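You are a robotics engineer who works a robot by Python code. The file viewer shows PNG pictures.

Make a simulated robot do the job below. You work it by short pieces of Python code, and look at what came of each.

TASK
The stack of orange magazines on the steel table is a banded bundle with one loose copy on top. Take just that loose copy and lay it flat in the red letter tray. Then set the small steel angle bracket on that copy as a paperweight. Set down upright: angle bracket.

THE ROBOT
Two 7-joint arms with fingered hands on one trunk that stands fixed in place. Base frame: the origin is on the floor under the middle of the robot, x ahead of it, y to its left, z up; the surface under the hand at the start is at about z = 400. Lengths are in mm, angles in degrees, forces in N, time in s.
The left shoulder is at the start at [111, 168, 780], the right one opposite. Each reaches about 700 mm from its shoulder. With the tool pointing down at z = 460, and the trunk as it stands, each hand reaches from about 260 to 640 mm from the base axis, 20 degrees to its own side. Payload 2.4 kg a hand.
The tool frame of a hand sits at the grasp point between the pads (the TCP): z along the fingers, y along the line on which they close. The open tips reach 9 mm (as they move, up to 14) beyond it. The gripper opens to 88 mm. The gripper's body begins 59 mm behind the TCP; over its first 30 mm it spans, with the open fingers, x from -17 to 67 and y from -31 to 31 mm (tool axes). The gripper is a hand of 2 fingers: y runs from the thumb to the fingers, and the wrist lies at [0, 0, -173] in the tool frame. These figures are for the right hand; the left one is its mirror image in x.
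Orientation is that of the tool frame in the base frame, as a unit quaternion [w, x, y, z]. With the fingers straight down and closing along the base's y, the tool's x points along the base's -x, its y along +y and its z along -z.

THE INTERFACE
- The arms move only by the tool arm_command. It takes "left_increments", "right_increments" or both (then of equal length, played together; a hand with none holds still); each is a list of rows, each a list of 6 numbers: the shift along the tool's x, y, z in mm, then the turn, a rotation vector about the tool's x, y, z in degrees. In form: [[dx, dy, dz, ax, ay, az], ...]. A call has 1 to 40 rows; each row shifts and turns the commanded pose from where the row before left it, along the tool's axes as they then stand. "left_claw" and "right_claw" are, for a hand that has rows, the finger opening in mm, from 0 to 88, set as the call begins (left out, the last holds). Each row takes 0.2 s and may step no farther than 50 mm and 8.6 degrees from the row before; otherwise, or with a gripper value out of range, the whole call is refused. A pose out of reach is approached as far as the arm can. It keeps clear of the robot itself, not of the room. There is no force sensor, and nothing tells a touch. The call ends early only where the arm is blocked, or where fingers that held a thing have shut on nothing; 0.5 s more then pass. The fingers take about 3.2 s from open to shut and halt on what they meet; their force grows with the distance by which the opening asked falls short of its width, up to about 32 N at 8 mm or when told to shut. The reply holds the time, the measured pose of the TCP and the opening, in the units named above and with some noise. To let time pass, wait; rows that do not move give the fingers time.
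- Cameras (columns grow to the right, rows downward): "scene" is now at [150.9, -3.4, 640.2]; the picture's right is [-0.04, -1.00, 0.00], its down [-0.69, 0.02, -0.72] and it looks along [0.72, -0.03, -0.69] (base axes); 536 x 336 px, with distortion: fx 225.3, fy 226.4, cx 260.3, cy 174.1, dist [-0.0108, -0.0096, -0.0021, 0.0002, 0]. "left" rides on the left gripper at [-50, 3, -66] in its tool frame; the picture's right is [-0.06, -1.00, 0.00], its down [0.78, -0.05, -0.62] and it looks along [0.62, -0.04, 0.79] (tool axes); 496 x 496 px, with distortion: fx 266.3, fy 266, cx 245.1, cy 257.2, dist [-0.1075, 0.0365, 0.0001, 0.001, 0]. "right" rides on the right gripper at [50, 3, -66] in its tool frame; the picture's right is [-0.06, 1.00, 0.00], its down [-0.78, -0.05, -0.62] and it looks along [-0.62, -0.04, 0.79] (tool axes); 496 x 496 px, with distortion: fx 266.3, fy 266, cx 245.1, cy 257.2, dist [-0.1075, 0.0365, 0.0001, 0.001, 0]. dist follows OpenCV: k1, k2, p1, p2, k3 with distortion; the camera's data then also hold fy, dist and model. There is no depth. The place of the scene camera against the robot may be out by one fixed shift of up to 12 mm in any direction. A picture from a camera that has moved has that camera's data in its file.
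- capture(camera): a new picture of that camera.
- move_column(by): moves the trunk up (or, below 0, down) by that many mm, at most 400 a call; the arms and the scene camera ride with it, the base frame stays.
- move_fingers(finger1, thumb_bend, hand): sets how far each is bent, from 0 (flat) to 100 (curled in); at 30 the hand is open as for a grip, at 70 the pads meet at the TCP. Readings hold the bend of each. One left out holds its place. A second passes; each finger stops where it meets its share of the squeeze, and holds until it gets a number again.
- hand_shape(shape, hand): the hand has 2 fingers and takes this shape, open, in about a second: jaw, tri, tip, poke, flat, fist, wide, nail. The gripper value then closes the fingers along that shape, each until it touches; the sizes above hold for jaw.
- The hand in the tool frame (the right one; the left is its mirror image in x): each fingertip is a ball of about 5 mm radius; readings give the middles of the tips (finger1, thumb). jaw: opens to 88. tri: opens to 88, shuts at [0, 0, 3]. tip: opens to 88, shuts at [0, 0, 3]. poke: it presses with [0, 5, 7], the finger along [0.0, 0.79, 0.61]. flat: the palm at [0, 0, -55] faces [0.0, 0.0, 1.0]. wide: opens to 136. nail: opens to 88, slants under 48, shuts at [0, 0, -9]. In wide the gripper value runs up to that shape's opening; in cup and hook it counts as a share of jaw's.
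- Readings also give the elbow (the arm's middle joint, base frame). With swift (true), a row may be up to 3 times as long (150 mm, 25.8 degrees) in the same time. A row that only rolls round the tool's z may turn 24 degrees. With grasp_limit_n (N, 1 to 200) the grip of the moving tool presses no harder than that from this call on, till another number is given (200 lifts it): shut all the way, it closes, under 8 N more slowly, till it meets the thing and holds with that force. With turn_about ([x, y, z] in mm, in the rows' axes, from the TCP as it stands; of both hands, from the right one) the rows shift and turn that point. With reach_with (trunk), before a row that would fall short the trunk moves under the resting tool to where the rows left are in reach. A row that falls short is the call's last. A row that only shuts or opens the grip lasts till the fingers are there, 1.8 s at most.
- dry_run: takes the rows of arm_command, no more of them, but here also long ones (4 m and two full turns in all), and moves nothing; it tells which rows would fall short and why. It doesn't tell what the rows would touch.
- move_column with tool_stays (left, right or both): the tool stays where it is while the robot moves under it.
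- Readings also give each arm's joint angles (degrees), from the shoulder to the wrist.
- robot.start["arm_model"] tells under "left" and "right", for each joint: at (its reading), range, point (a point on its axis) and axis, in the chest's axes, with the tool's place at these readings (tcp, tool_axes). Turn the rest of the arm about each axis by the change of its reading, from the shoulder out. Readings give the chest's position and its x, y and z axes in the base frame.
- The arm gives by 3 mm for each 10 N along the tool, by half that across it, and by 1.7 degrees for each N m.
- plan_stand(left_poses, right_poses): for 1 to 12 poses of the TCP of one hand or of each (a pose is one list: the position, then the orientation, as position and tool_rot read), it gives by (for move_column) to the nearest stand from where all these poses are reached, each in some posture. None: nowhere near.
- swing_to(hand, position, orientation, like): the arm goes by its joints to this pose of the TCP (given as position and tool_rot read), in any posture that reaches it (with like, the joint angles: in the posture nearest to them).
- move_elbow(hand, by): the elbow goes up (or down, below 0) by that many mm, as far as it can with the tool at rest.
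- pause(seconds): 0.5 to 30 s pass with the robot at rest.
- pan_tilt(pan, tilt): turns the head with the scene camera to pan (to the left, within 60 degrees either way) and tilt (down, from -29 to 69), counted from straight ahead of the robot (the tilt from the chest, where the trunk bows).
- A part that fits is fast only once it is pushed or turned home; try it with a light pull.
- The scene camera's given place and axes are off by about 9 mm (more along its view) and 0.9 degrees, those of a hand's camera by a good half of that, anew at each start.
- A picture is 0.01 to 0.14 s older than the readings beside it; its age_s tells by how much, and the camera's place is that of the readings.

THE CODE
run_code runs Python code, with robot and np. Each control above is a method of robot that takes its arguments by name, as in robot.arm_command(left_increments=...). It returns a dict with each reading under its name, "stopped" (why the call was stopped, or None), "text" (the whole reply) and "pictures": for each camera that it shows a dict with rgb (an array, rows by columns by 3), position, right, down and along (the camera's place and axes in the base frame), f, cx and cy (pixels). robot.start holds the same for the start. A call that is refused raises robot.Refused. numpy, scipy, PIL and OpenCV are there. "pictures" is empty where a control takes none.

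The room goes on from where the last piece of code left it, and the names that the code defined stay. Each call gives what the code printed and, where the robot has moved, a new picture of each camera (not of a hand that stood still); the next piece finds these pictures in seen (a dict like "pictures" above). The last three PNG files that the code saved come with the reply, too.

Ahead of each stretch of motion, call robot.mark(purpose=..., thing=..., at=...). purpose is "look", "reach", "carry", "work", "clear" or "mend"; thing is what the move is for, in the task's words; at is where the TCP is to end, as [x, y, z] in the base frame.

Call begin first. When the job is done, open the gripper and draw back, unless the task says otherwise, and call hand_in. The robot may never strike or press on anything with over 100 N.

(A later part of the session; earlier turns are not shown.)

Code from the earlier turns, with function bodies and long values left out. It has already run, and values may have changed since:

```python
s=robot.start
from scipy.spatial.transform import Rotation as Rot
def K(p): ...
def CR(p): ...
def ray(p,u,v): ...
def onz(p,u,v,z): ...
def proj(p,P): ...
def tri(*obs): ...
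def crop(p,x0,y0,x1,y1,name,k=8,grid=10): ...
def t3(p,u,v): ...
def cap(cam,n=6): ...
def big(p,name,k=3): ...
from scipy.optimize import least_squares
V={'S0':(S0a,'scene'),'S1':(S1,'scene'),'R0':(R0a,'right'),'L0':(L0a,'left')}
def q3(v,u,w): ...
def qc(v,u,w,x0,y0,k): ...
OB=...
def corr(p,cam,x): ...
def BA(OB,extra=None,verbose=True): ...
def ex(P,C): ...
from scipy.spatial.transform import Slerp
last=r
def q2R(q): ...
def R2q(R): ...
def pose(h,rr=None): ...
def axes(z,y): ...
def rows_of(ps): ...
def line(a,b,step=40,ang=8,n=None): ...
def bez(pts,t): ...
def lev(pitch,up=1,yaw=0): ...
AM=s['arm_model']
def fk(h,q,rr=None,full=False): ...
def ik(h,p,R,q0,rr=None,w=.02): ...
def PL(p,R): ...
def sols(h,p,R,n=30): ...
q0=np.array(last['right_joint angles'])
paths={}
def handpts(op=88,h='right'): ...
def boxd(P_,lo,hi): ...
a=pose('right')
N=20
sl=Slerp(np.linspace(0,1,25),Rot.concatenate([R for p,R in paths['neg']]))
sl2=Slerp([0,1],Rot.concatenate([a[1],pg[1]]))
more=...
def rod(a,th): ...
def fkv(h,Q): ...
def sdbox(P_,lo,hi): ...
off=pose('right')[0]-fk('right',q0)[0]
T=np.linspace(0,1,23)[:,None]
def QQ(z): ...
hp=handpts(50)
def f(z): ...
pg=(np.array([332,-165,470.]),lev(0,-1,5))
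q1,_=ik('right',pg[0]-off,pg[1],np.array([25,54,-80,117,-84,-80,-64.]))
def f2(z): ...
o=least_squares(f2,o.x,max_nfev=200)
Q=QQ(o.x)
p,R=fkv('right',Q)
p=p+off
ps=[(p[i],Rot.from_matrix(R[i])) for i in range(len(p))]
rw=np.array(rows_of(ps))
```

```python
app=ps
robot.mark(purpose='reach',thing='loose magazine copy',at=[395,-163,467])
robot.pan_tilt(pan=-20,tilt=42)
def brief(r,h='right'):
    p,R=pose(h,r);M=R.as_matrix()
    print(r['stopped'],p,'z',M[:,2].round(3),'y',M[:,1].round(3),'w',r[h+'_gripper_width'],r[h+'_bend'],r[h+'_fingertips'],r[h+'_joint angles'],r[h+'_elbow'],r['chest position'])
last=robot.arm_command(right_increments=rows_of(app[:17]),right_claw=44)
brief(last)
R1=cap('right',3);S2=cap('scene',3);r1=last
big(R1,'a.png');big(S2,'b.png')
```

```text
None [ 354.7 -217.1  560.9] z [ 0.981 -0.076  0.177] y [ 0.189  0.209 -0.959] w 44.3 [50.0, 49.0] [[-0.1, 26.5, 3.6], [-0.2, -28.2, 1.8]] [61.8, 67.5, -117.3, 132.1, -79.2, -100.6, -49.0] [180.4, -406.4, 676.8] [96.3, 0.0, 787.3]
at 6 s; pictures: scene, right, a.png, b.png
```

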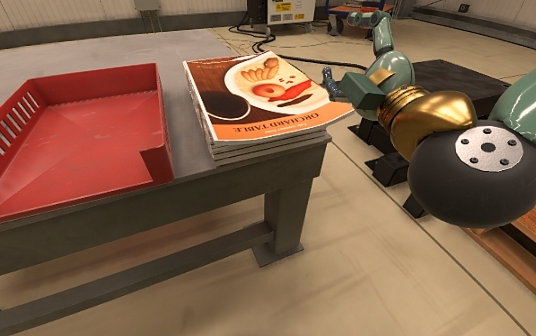

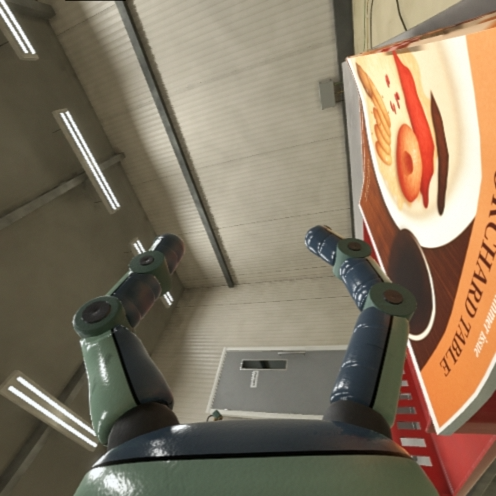

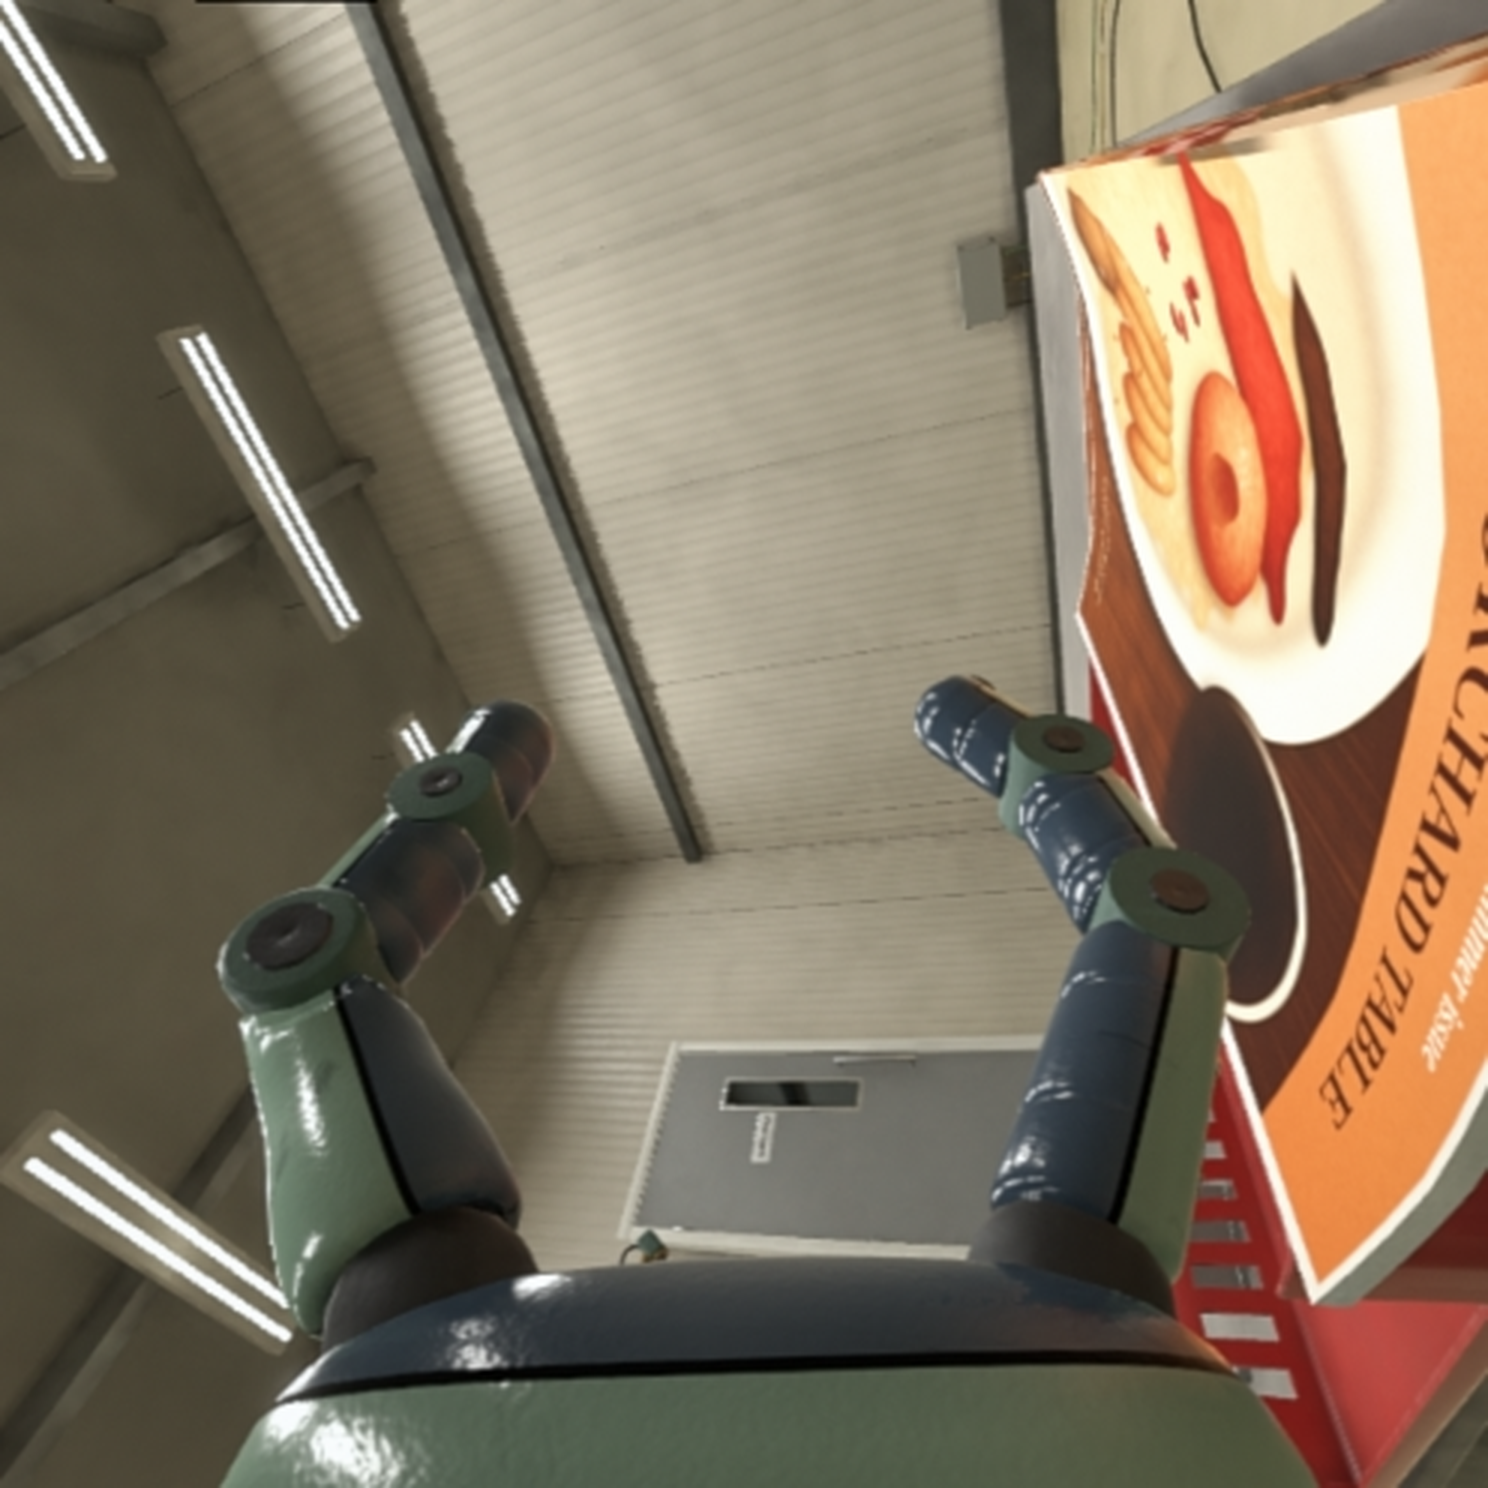

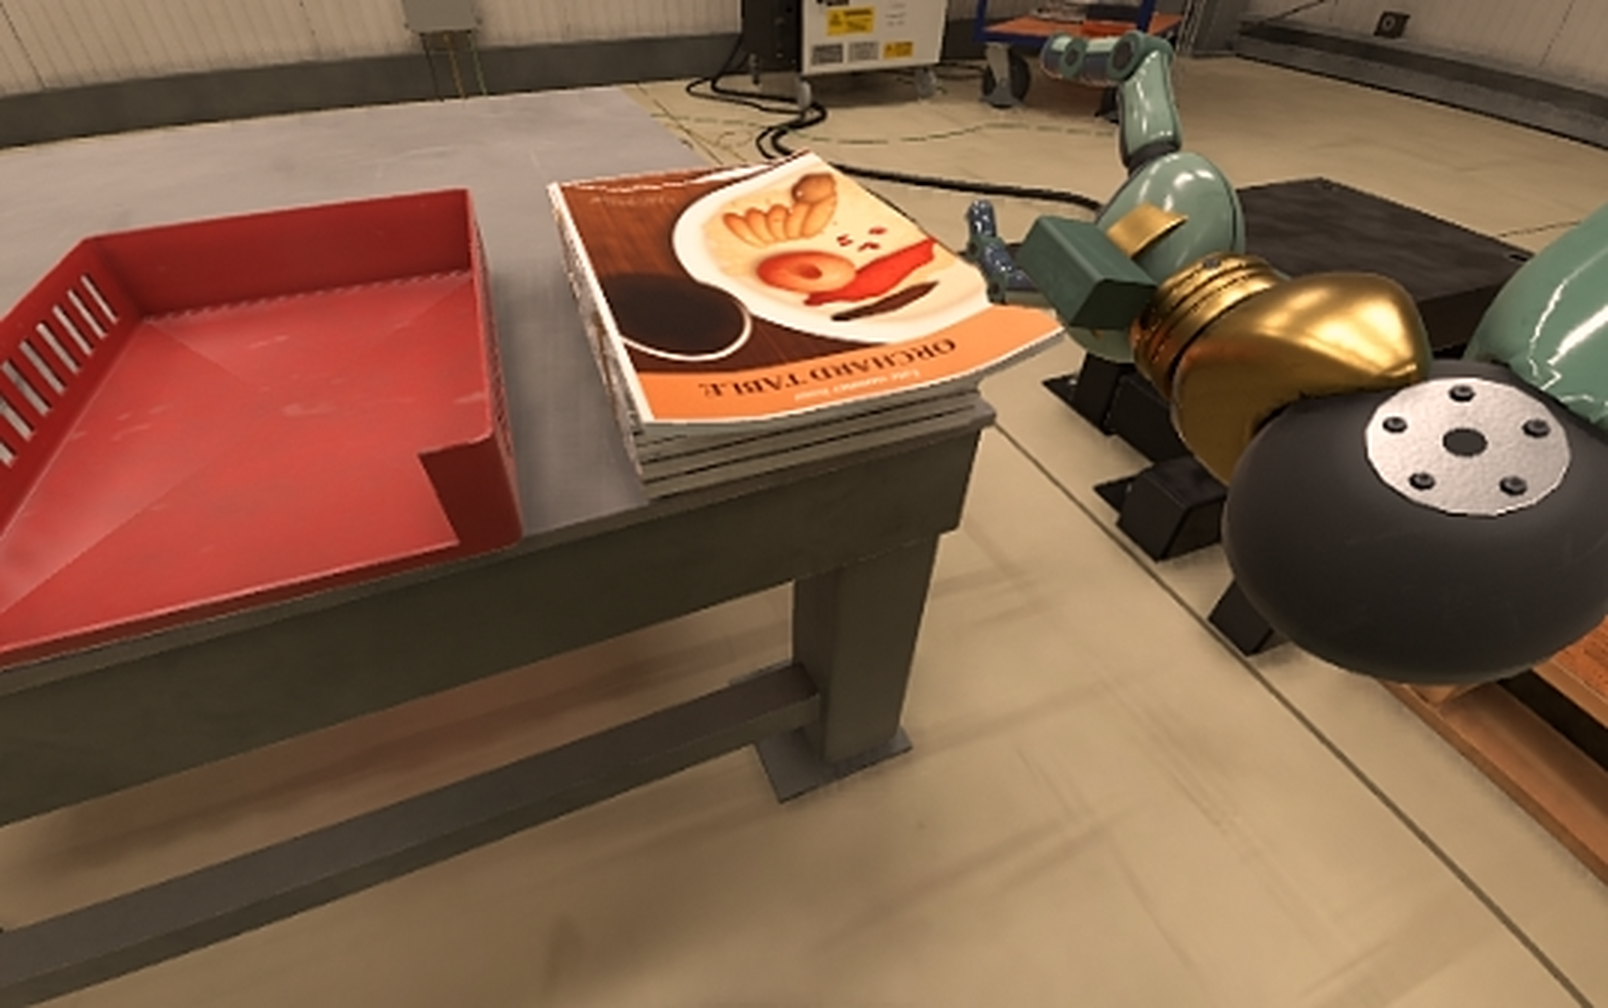

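```python
V['R1']=(R1,'right');V['S2']=(S2,'scene')
for k,v in {'mNL':[q3('R1',1312,1302),q3('S2',642,422)],'mNR':[q3('S2',1063,327)],'mFL':[q3('R1',1076,615),q3('S2',555,183)],'mFR':[q3('R1',1038,177),q3('S2',808,151)],
 'donut':[q3('R1',1224,489),q3('S2',808,270)],'O':[q3('S2',944,346)],'bandL':[q3('R1',1262,1113),q3('S2',637,373)],'bandR':[q3('R1',1396,106)],
 'tFR':[q3('S2',468,189)],'tFL':[q3('S2',86,239)],'tNR':[q3('S2',493,438)],'tNRi':[q3('S2',419,454)],'lipR':[q3('S2',459,543)],'flFL':[q3('S2',143,317)],'tabFR':[q3('S2',621,86)],'footR':[q3('S2',729,683)]}.items(): OB[k]+=v
cx,P,C=BA(OB,ex)
def tips(r,h):
    p,R=pose(h,r);return p+R.apply(r[h+'_fingertips'])
print(proj(C['S2'],tips(r1,'right'))*3+1,proj(C['R1'],tips(r1,'right'))*3+1,proj(C['R0'],tips(s,'right'))*3+1,proj(C['L0'],tips(s,'left'))*3+1)
```

```text
[ 7.99  6.23  6.23 -0.69  0.21  0.41  2.83  1.76 -5.21 -0.34  0.58  0.24  0.91  0.81  8.7  -0.25 -0.21  0.21 -2.71  2.08 -9.52] 32.49210906519943
mNL [358.6 -66.  479.6] [('S0', 0.3), ('R0', 0.7), ('S1', 0.2), ('R1', 0.4), ('S2', 0.6)]
mNR [ 359.1 -256.7  483.6] [('S0', 0.8), ('R0', 0.3), ('S2', 0.5)]
mFL [667.4 -66.7 479.5] [('S0', 0.3), ('R0', 0.5), ('S1', 0.3), ('R1', 0.5), ('S2', 0.9)]
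mFR [ 664.7 -256.6  483.7] [('S0', 0.4), ('R0', 0.3), ('R1', 0.2), ('S2', 0.5)]
donut [ 487.3 -185.5  469.4] [('S0', 0.3), ('R0', 0.3), ('R1', 0.2), ('S2', 0.6)]
O [ 383.2 -211.8  470.8] [('S0', 0.2), ('R0', 0.2), ('S2', 0.2)]
bandL [396.6 -71.  478.5] [('S0', 0.6), ('R0', 0.2), ('S1', 0.3), ('R1', 0.2), ('S2', 0.0)]
bandR [ 396.3 -256.2  483.5] [('S0', 0.5), ('R0', 0.3), ('R1', 0.1)]
pep [ 429.5 -174.5  470.7] [('S0', 0.1), ('R0', 0.1)]
bFL [716.5 -65.6 464.8] [('S0', 0.0), ('R0', 0.0), ('S1', 0.0)]
tFR [731.1  -7.5 464.2] [('S0', 0.0), ('R0', 0.3), ('S1', 0.7), ('S2', 0.3)]
tFL [729.6 241.5 463.8] [('S0', 0.3), ('R0', 0.5), ('S1', 0.8), ('S2', 0.3)]
tNR [393.4  -8.2 464. ] [('S0', 0.2), ('R0', 0.1), ('L0', 0.4), ('S1', 1.2), ('S2', 0.7)]
tNL [394.5 241.1 463.7] [('S0', 0.5), ('L0', 0.9), ('S1', 0.5)]
tNLi [394.  214.9 464. ] [('S0', 0.2), ('L0', 0.2), ('S1', 0.6)]
tNRi [392.   19.4 463.8] [('S0', 0.4), ('L0', 0.4), ('R0', 0.1), ('S1', 0.6), ('S2', 0.2)]
lipL [395.8 213.8 411.2] [('S0', 0.5), ('L0', 0.3), ('S1', 0.5)]
lipR [395.6  19.8 411.2] [('S0', 0.5), ('L0', 0.3), ('S1', 0.8), ('S2', 0.7)]
flFL [727.1 237.2 406.7] [('S0', 0.4), ('R0', 0.4), ('S1', 0.1), ('S2', 0.7)]
tabFR [1416.7 -237.7  403.5] [('S0', 0.7), ('R0', 0.1), ('S1', 1.5), ('S2', 0.7)]
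wrench [1280.4  606.7  406.5] [('S0', 0.8), ('R0', 0.8), ('S1', 0.4)]
brTL [522.8 353.  473.1] [('S0', 0.1), ('S1', 0.2)]
brTR [576.5 323.  473.1] [('S0', 0.1), ('S1', 0.2)]
brBL [516.6 349.3 403.6] [('S0', 0.3), ('S1', 0.4)]
brFL [539.6 389.8 403.5] [('S0', 0.2), ('S1', 0.3)]
footR [ 549.4 -131.8    7.8] [('S0', 0.3), ('S1', 0.2), ('S2', 0.1)]
footL1 [524.5 525.1   7.8] [('S0', 0.3), ('S1', 0.3)]
footL2 [381.8 518.3   7.6] [('S0', 0.3), ('S1', 0.3)]
footL3 [376.8 661.9   8. ] [('S0', 0.5), ('S1', 0.7)]
scuff [529.5  14.1 406.9] [('S0', 0.6), ('S1', 0.6), ('R0', 1.2)]
[[ 998.52488666  213.94811859]
 [1083.31931694   54.02194932]] [[943.1422884  708.11617813]
 [460.72257502 744.1562433 ]] [[1123.55628858  706.14434975]
 [ 297.06893913  748.42949131]] [[ 252.54060494  706.78199869]
 [1214.14373882  747.01641506]]
at 6 s; pictures: none, as the robot has not moved
```

```python
cmd={'right':app[16],'left':pose('left',s)}
def go(h,ps,claw=None,**kw):
    global last
    a={h+'_increments':rows_of([cmd[h]]+list(ps))}
    if claw is not None: a[h+'_claw']=claw
    last=robot.arm_command(**a,**kw); cmd[h]=(np.array(ps[-1][0],float),ps[-1][1]); brief(last,h)
    if last['stopped']: print(last['text'])
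    print('err',(pose(h)[0]-cmd[h][0]).round(1),np.degrees((pose(h)[1]*cmd[h][1].inv()).as_rotvec()).round(1))
rest=app[17:21]+[(np.array([320,-171,488.]),lev(-4,-1,3)),(np.array([335,-163,469.]),lev(0,-1,1))]
print(robot.dry_run(right_increments=rows_of([cmd['right']]+rest))['text'])
print(np.linalg.norm(np.array(rows_of([cmd['right']]+rest))[:,3:],axis=1))
go('right',rest)
R2=cap('right',3);S3=cap('scene',3);r2=last
big(R2,'a.png');big(S3,'b.png')
```

```text
every row is in reach
right fingertips at the last pose, as now bent (base frame): [[337.0, -164.0, 442.0], [336.0, -164.0, 497.0]]
[3.91167362 3.10323069 2.73467968 3.12715715 6.03551933 4.47195429]
None [ 333.8 -163.3  469.3] z [1.    0.018 0.004] y [ 0.004  0.002 -1.   ] w 44.3 [50.0, 49.0] [[-0.1, 26.5, 3.6], [-0.2, -28.2, 1.8]] [47.2, 54.0, -110.7, 118.4, -77.6, -95.8, -60.9] [178.5, -373.5, 612.1] [95.5, -0.9, 787.0]
err [-1.2 -0.3  0.3] [ 0.1 -0.2  0. ]
at 9 s; pictures: scene, right, a.png, b.png
```

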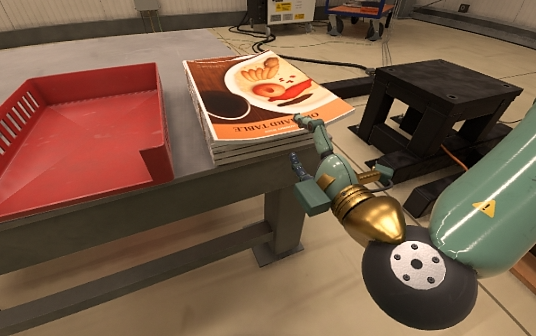

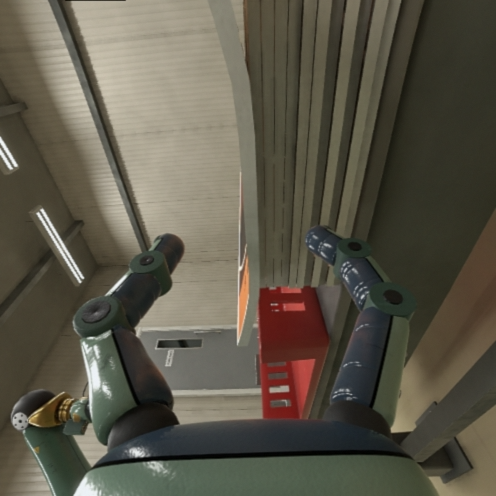

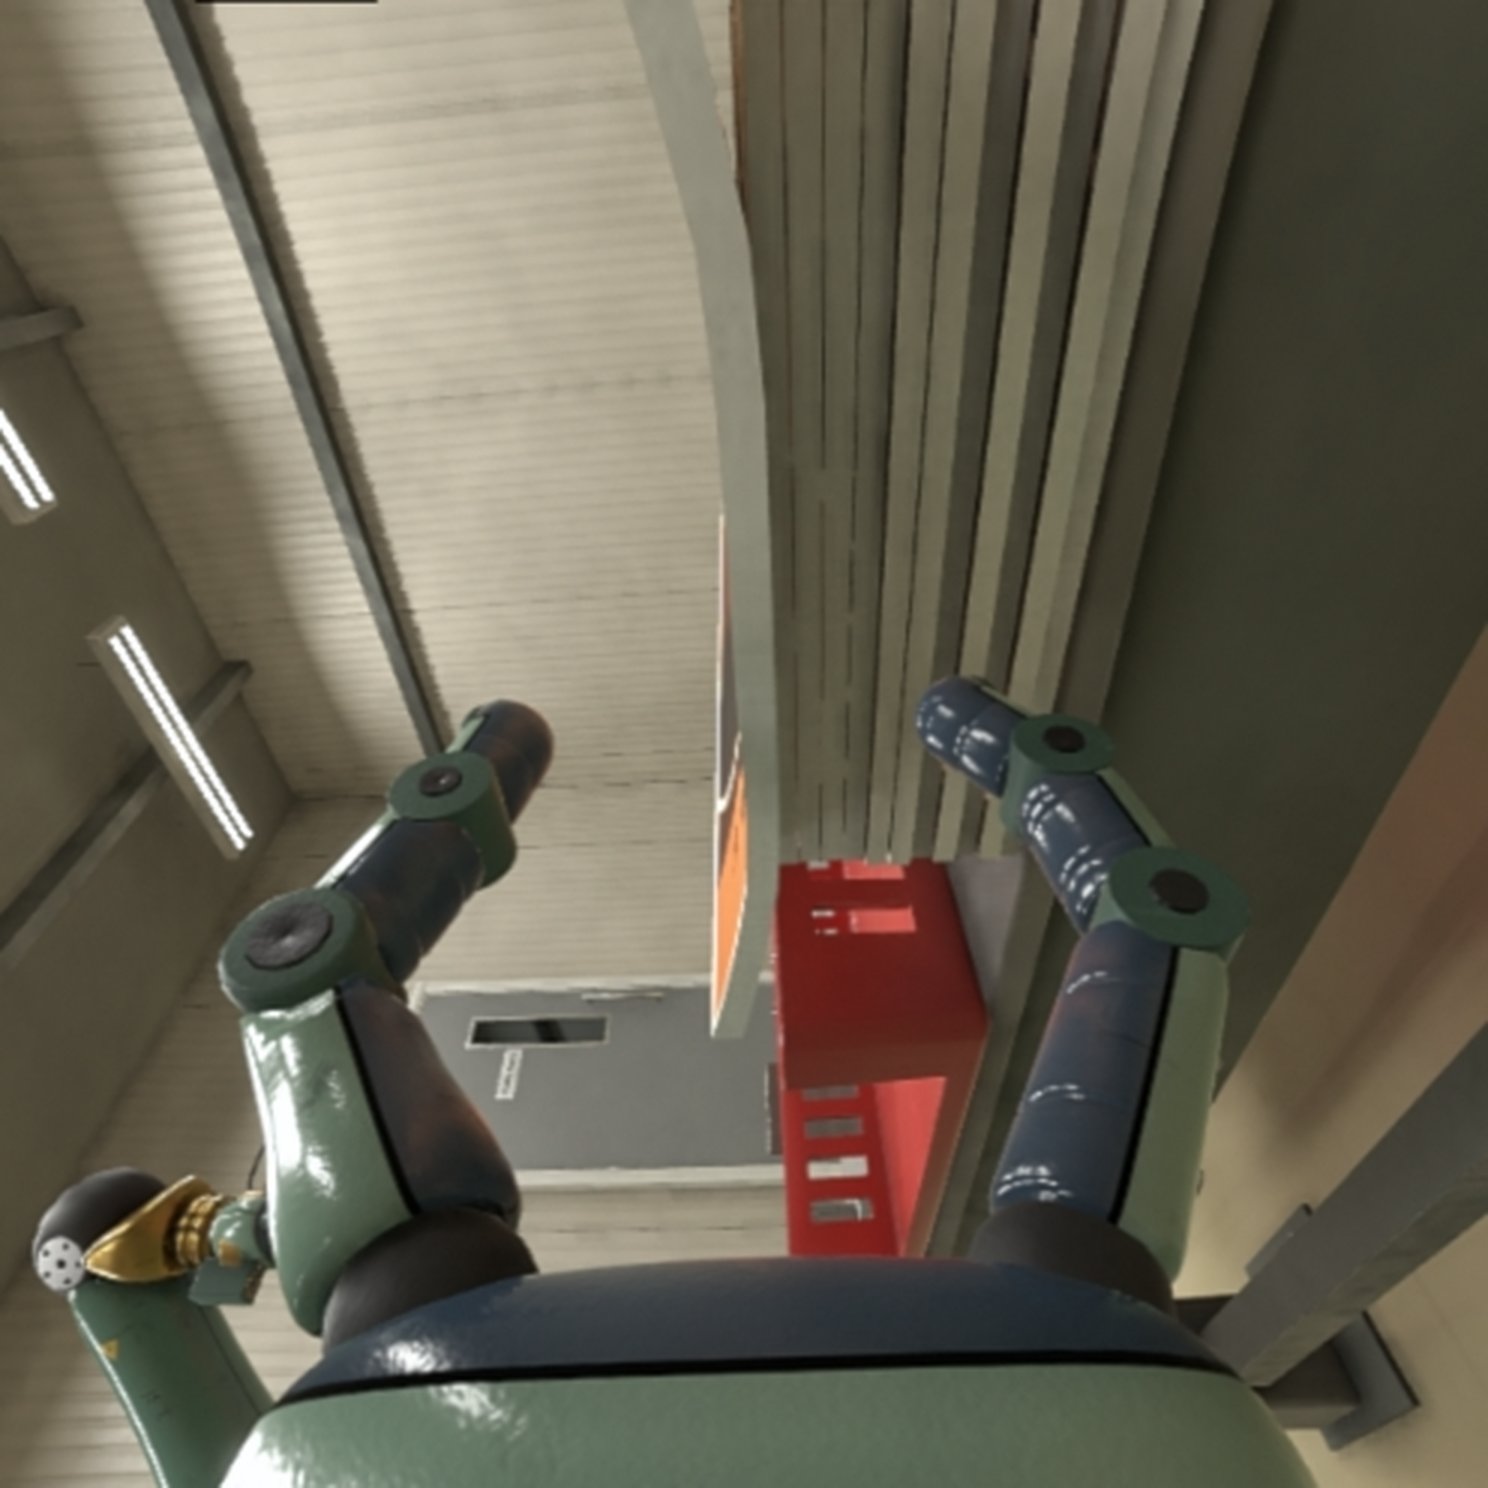

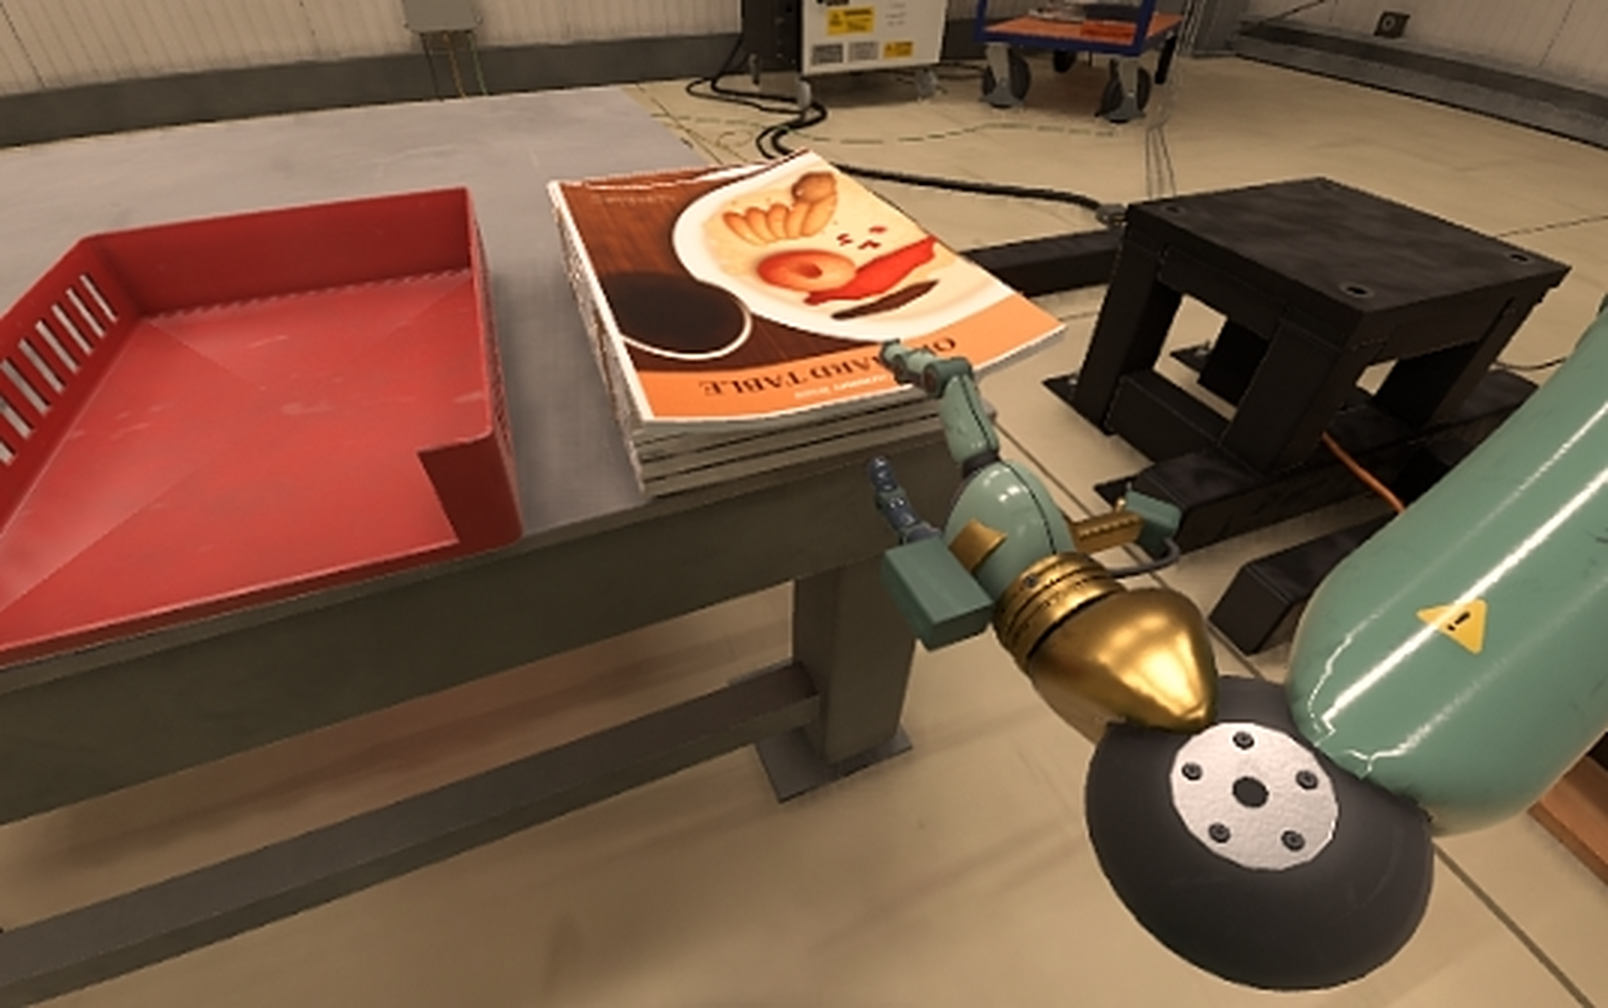

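```python
V['R2']=(R2,'right');V['S3']=(S3,'scene')
for k,v in {'mNL':[q3('R2',711,1037)],'tNRi':[q3('R2',786,1089)],'lipR':[q3('R2',946,1077)]}.items(): OB[k]+=v
OB['bNLt']=[q3('R2',779,863),qc('S1',497,692,370,100,7)]
OB['bNLb']=[q3('R2',1003,855),qc('S1',340,957,370,100,7),qc('S0',187,858,265,35,7),q3('S2',648,499)]
KN=[(q3('R2',955,717),tips(r2,'right')[0]),(q3('R2',511,742),tips(r2,'right')[1]),(q3('R0',1133,712),tips(s,'right')[0]),(q3('R0',345,755),tips(s,'right')[1]),
    (q3('S3',880,469),tips(r2,'right')[0]),(q3('S3',893,359),tips(r2,'right')[1]),(q3('S2',980,214),tips(r1,'right')[0]),(q3('S2',1057,58),tips(r1,'right')[1])]
KL=[(q3('L0',212,655),tips(s,'left')[0]),(q3('L0',1215,705),tips(s,'left')[1])]
sig=np.array([6,6,9,.6,.6,.6]+[4,4,7,.45,.45,.45]*2+[6,6,6])
def ex2(P,C):
    r=ex(P,C)
    for (v,u,w),X in KN: r+=list((proj(C[v],X)[0]-[u,w])/(3 if v[0]=='R' else 1))
    for (v,u,w),X in KL: r+=list((proj(C[v],X)[0]-[u,w])/4)
    return r
cx,P,C=BA(OB,ex2)
for (v,u,w),X in KN+KL: print(v,(proj(C[v],X)[0]-[u,w]).round(1))
def onx(p,u,v,x):
    o,d=ray(p,u,v); return o+d*(x-o[0])/d[0]
xe=(P['mNL'][0]+P['mNR'][0])/2
for u,v in[(622,0),(693,0),(693,245),(748,240),(712,400),(765,400),(744,750),(778,750)]: print(onx(C['R2'],u/3,v/3,xe).round(1))
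```

```text
[  9.34   5.16   5.48  -0.62   0.14   0.39  -0.62   1.61 -10.43  -0.32   0.58   0.14   2.34   5.07  11.65  -0.27   0.07   0.13  -8.05   0.    -8.99] 49.64949170337401
mNL [354.7 -69.3 480.9] [('S0', 0.3), ('R0', 0.4), ('S1', 0.2), ('R1', 0.9), ('S2', 0.6), ('R2', 0.8)]
mNR [ 355.4 -261.4  484.8] [('S0', 0.6), ('R0', 0.1), ('S2', 0.5)]
mFL [665.7 -69.7 480.9] [('S0', 0.3), ('R0', 0.6), ('S1', 0.3), ('R1', 0.4), ('S2', 0.9)]
mFR [ 663.5 -260.9  485.1] [('S0', 0.3), ('R0', 0.4), ('R1', 0.3), ('S2', 0.5)]
donut [ 484.3 -189.2  470.7] [('S0', 0.2), ('R0', 0.1), ('R1', 0.2), ('S2', 0.5)]
O [ 379.6 -216.1  471.8] [('S0', 0.2), ('R0', 0.3), ('S2', 0.2)]
bandL [392.8 -74.2 479.8] [('S0', 0.5), ('R0', 0.1), ('S1', 0.5), ('R1', 0.4), ('S2', 0.1)]
bandR [ 392.6 -260.2  484.8] [('S0', 0.5), ('R0', 0.6), ('R1', 0.2)]
pep [ 426.3 -178.5  471.9] [('S0', 0.1), ('R0', 0.1)]
bFL [715.1 -68.5 466.2] [('S0', 0.1), ('R0', 0.1), ('S1', 0.1)]
tFR [729.5 -10.  465.7] [('S0', 0.0), ('R0', 0.4), ('S1', 0.6), ('S2', 0.3)]
tFL [727.5 240.4 465.4] [('S0', 0.2), ('R0', 0.4), ('S1', 0.6), ('S2', 0.2)]
tNR [389.4 -11.1 465.5] [('S0', 0.3), ('R0', 0.1), ('L0', 0.6), ('S1', 1.2), ('S2', 0.8)]
tNL [389.8 238.4 465.5] [('S0', 0.4), ('L0', 0.7), ('S1', 0.4)]
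tNLi [389.3 212.3 465.8] [('S0', 0.1), ('L0', 0.3), ('S1', 0.7)]
tNRi [388.3  16.6 465. ] [('S0', 0.5), ('L0', 0.2), ('R0', 0.5), ('S1', 0.4), ('S2', 0.4), ('R2', 0.8)]
lipL [391.1 211.1 413. ] [('S0', 0.6), ('L0', 0.4), ('S1', 0.4)]
lipR [391.1  17.1 412.9] [('S0', 0.4), ('L0', 0.7), ('S1', 0.8), ('S2', 0.5), ('R2', 0.3)]
flFL [724.5 235.8 408.4] [('S0', 0.4), ('R0', 0.4), ('S1', 0.1), ('S2', 0.6)]
tabFR [1419.1 -240.7  405.2] [('S0', 0.7), ('R0', 0.1), ('S1', 1.4), ('S2', 0.7)]
wrench [1278.7  606.9  408.4] [('S0', 1.0), ('R0', 0.9), ('S1', 0.4)]
brTL [517.3 349.9 475.7] [('S0', 0.1), ('S1', 0.2)]
brTR [571.1 320.1 475.7] [('S0', 0.1), ('S1', 0.2)]
brBL [512.6 347.6 405.3] [('S0', 0.3), ('S1', 0.4)]
brFL [535.8 388.4 405.2] [('S0', 0.2), ('S1', 0.2)]
footR [ 546.6 -134.8    7.6] [('S0', 0.3), ('S1', 0.2), ('S2', 0.1)]
footL1 [521.1 524.8   7.8] [('S0', 0.3), ('S1', 0.3)]
footL2 [377.8 517.7   7.6] [('S0', 0.3), ('S1', 0.3)]
footL3 [372.6 662.    8. ] [('S0', 0.5), ('S1', 0.6)]
scuff [526.4  11.4 408.3] [('S0', 0.7), ('S1', 0.7), ('R0', 1.4)]
bNLt [406.3 -69.8 464.1] [('R2', 0.3), ('S1', 0.5)]
bNLb [403.5 -70.2 403.9] [('R2', 2.5), ('S1', 2.0), ('S0', 0.8), ('S2', 0.8)]
R2 [1.2 3.6]
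R2 [-0.4  6.1]
R0 [-1.  -0.1]
R0 [ 0.  -1.7]
S3 [-0.9  0.8]
S3 [0.1 0.4]
S2 [0.9 0.7]
S2 [2.  0.4]
L0 [1.5 1.6]
L0 [-0.8 -0.1]
[ 355.1 -233.4  475.8]
[ 355.1 -233.   469.5]
[ 355.1 -213.7  471.1]
[ 355.1 -213.8  465.5]
[ 355.1 -198.   470.3]
[ 355.1 -197.6  464.4]
[ 355.1 -147.4  469.4]
[ 355.1 -147.1  464.3]
at 9 s; pictures: none, as the robot has not moved
```

```python
G=(np.array([390,-165.2,467.3]),lev(0,-1,0))
robot.mark(purpose='reach',thing='loose magazine copy',at=list(G[0]))
go('right',[(np.array([355,-164.5,467.8]),lev(0,-1,.3)),(np.array([374,-165.2,467.3]),G[1]),(np.array([385,-165.2,467.3]),G[1]),G],claw=26)
R3=cap('right',1);big(R3,'a.png',2)
go('right',[G],claw=0)
R4=cap('right',2);S4=cap('scene',2);r4=last
big(R4,'b.png');big(S4,'c.png')
```

```text
None [ 388.4 -166.6  467.3] z [1.    0.006 0.   ] y [-0.     0.002 -1.   ] w 26.9 [58.0, 58.0] [[0.0, 18.1, 2.7], [0.4, -17.8, 3.0]] [53.7, 52.7, -107.3, 114.6, -69.5, -89.7, -58.9] [201.8, -367.7, 620.0] [95.7, -0.9, 787.1]
err [-1.6 -1.4  0. ] [ 0.1 -0.   0.3]
None [ 388.5 -166.7  467.2] z [1.    0.004 0.   ] y [ 0.  0. -1.] w 0.8 [70.0, 72.0] [[0.3, 6.5, 3.6], [-0.3, -4.4, 2.6]] [53.7, 52.7, -107.3, 114.6, -69.5, -89.7, -58.9] [201.8, -367.7, 620.0] [95.8, -0.9, 787.0]
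err [-1.5 -1.5 -0.1] [-0.  -0.   0.2]
at 11 s; pictures: scene, right, a.png, b.png, c.png
```

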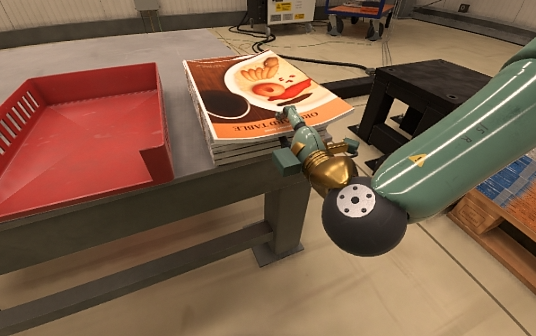

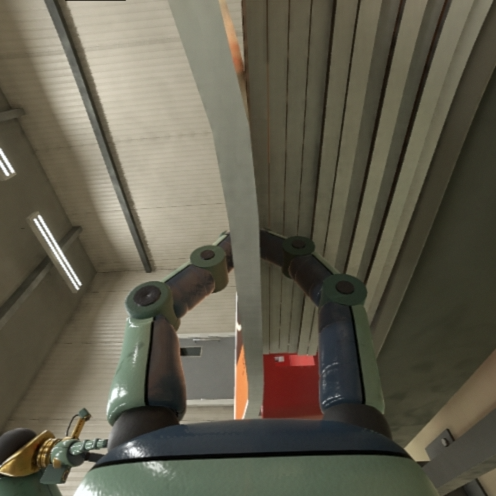

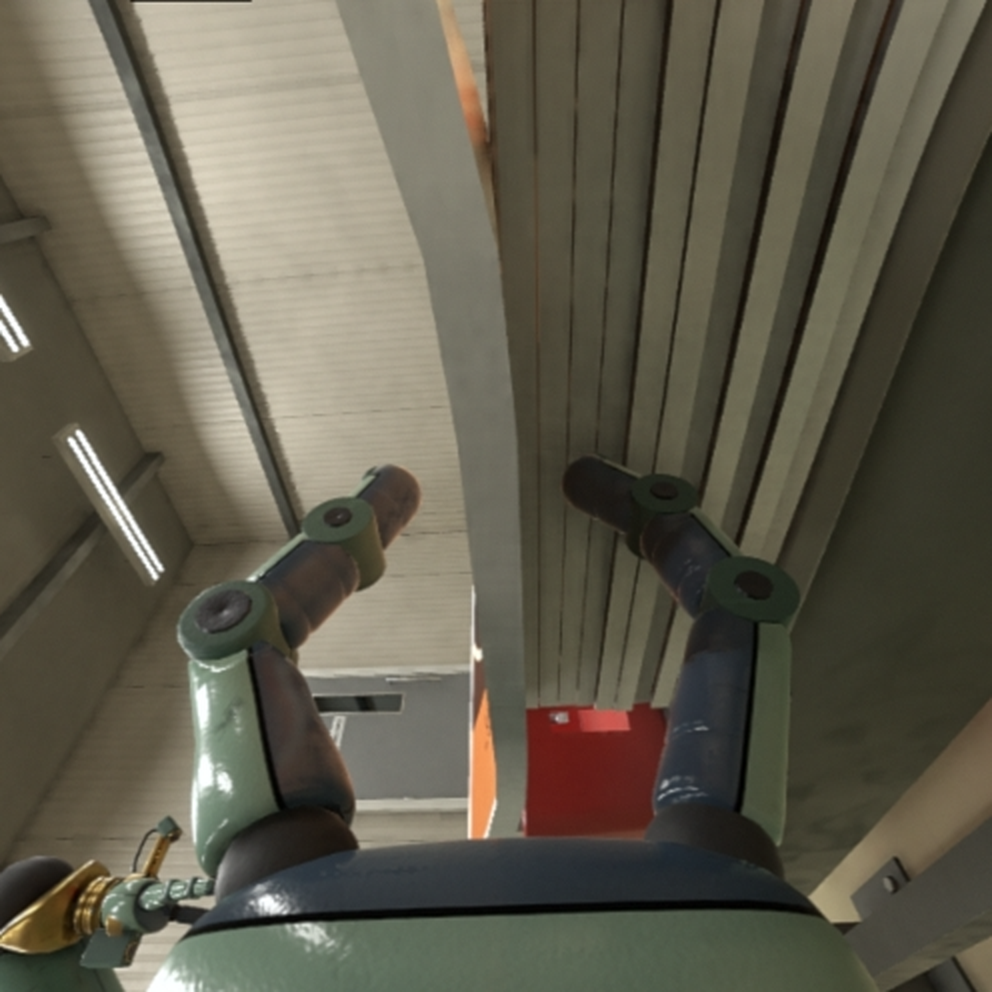

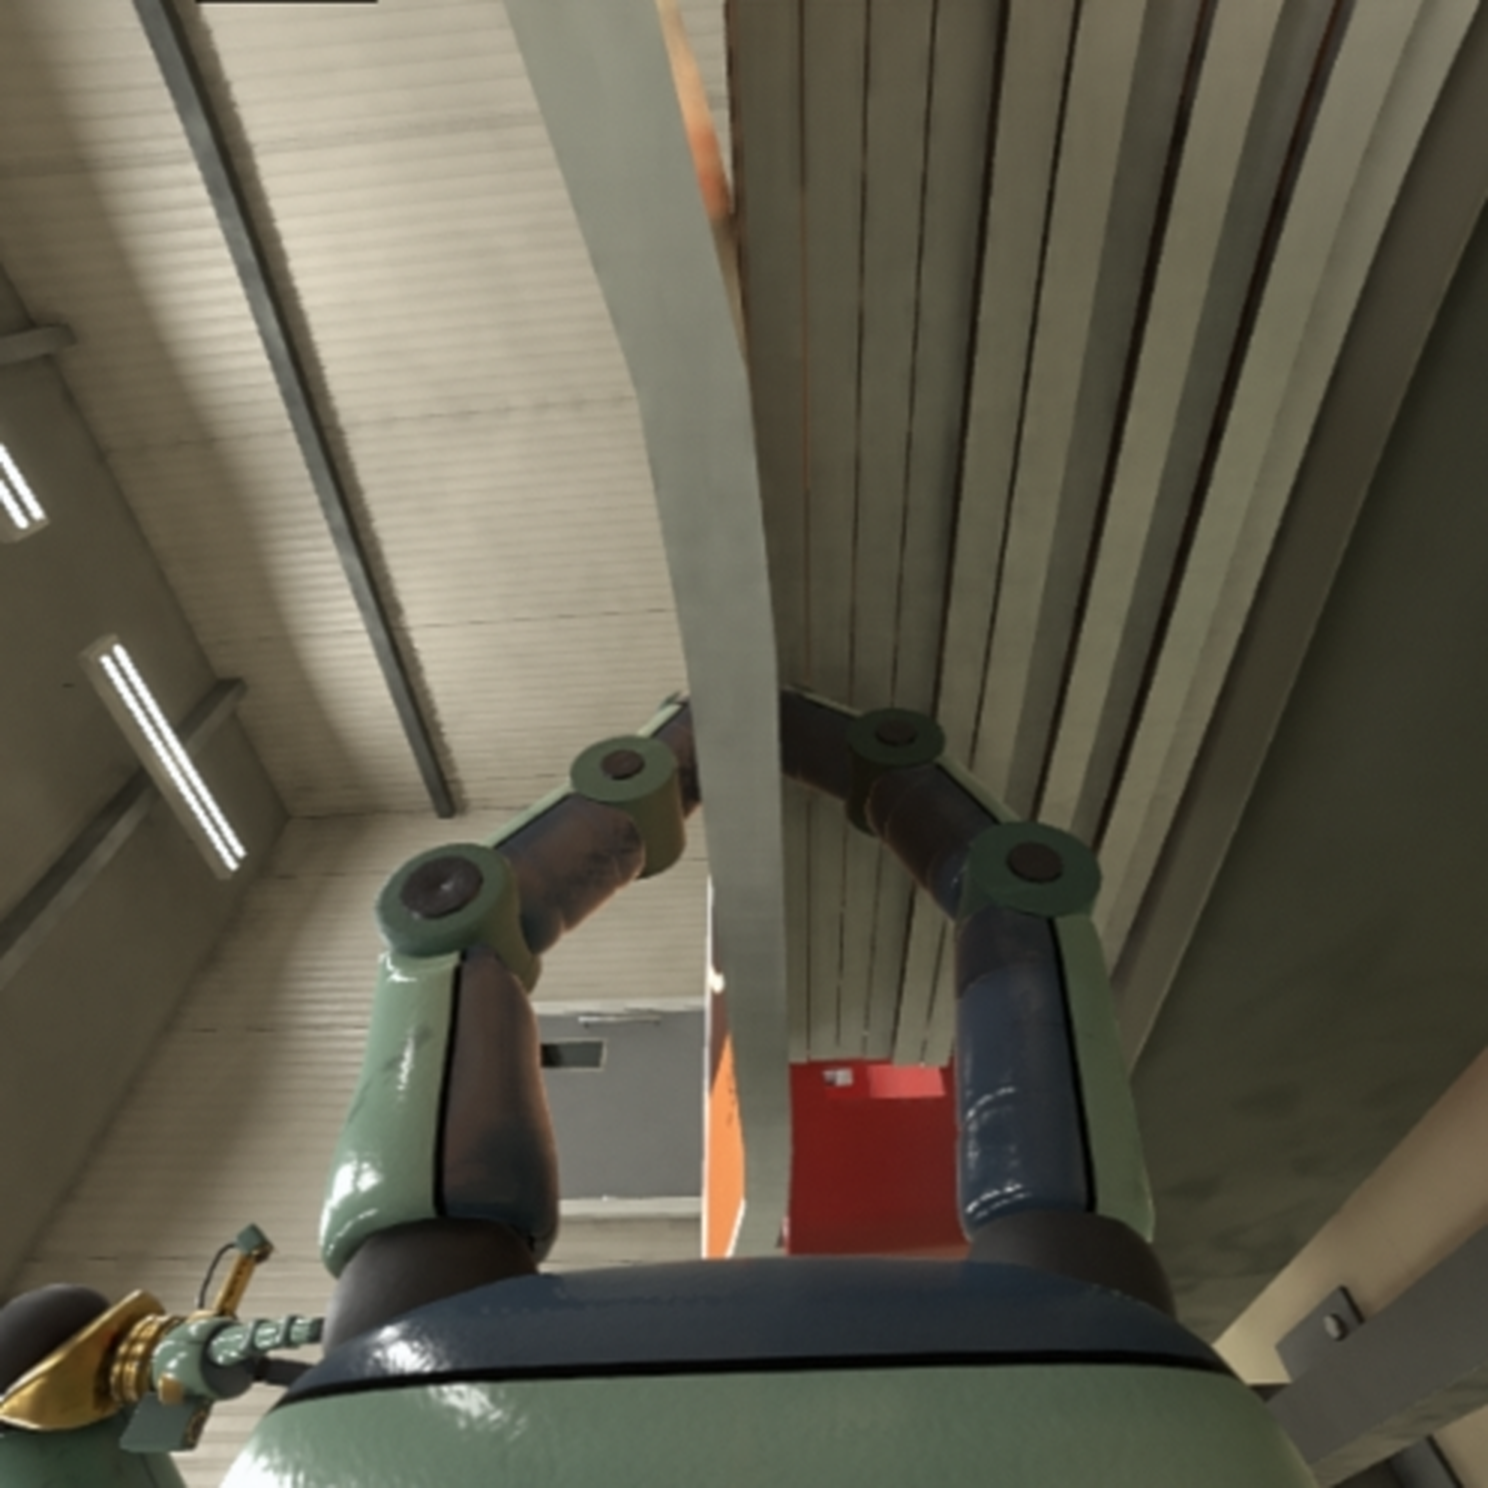

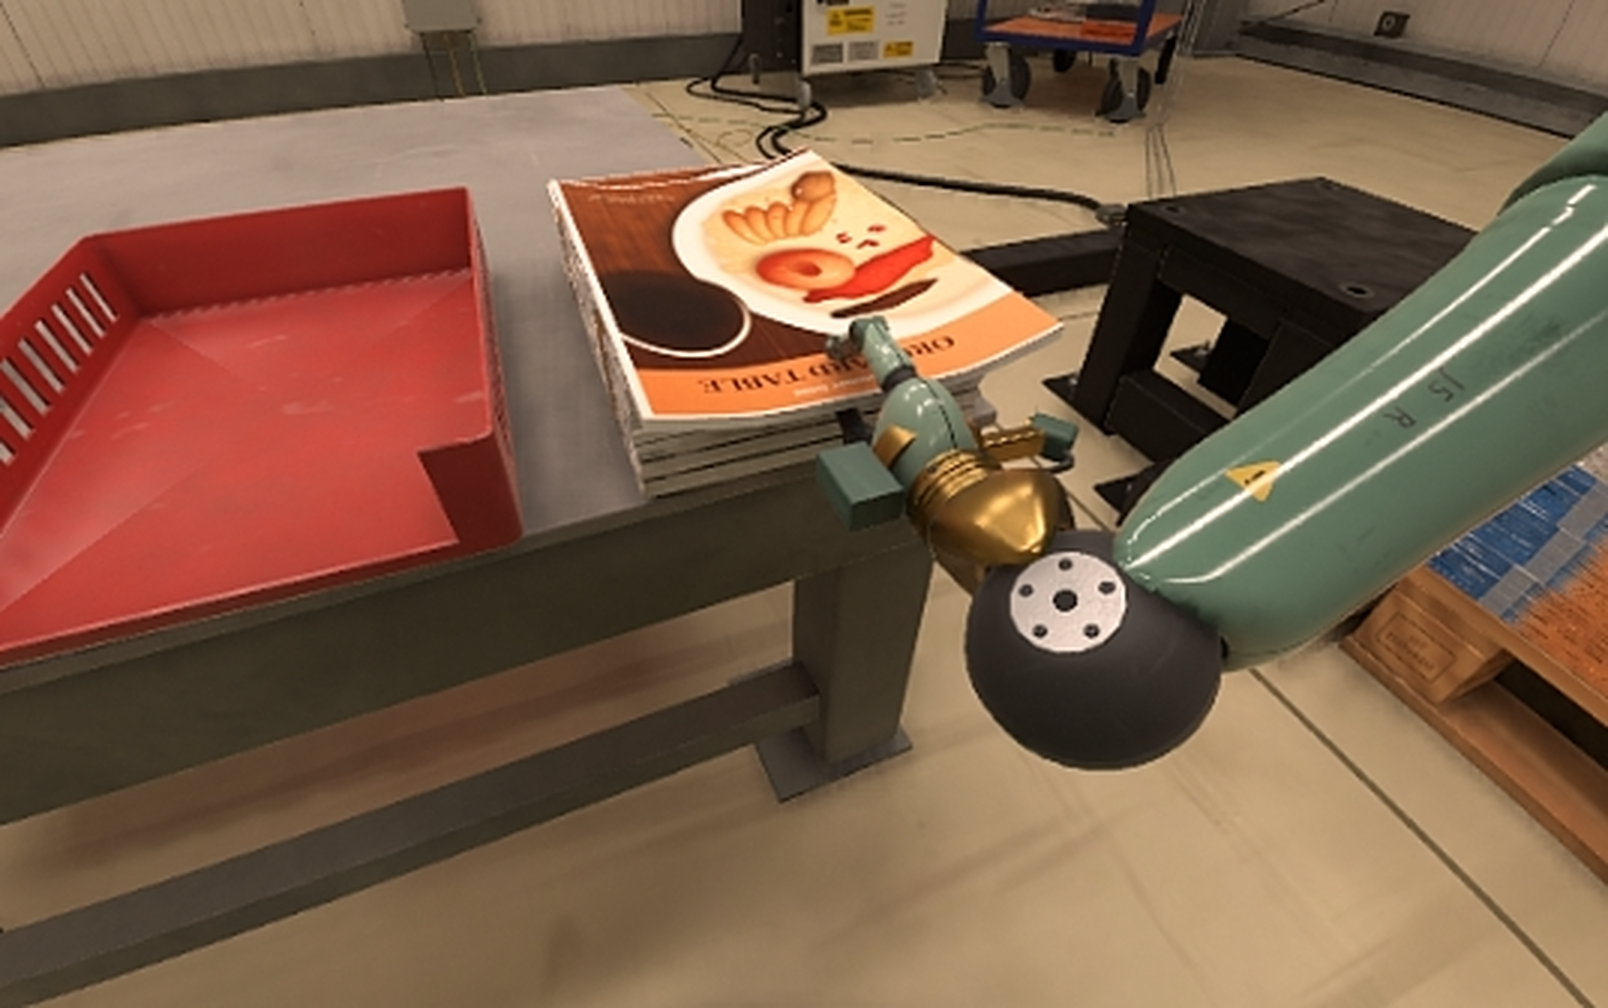

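```python
robot.mark(purpose='carry',thing='loose magazine copy',at=[440,114,440])
go('right',[(G[0]+[0,0,dz],lev(-a,-1)) for dz,a in[(3,.3),(9,1),(17,2),(25,3),(31,3.7),(34,4)]])
R5=cap('right',2);S5=cap('scene',2);r5=last
big(R5,'b.png',2);big(S5,'c.png')
```

```text
None [ 387.9 -165.2  500.2] z [0.998 0.003 0.067] y [ 0.067 -0.001 -0.998] w 5.5 [70.0, 69.0] [[0.7, 6.2, 1.4], [-0.3, -4.8, 1.3]] [54.6, 55.4, -106.3, 120.4, -72.2, -91.0, -62.6] [200.2, -373.4, 627.4] [95.8, -1.0, 787.0]
err [-2.1  0.  -1.1] [-0.1  0.2  0.2]
at 13 s; pictures: scene, right, b.png, c.png
```

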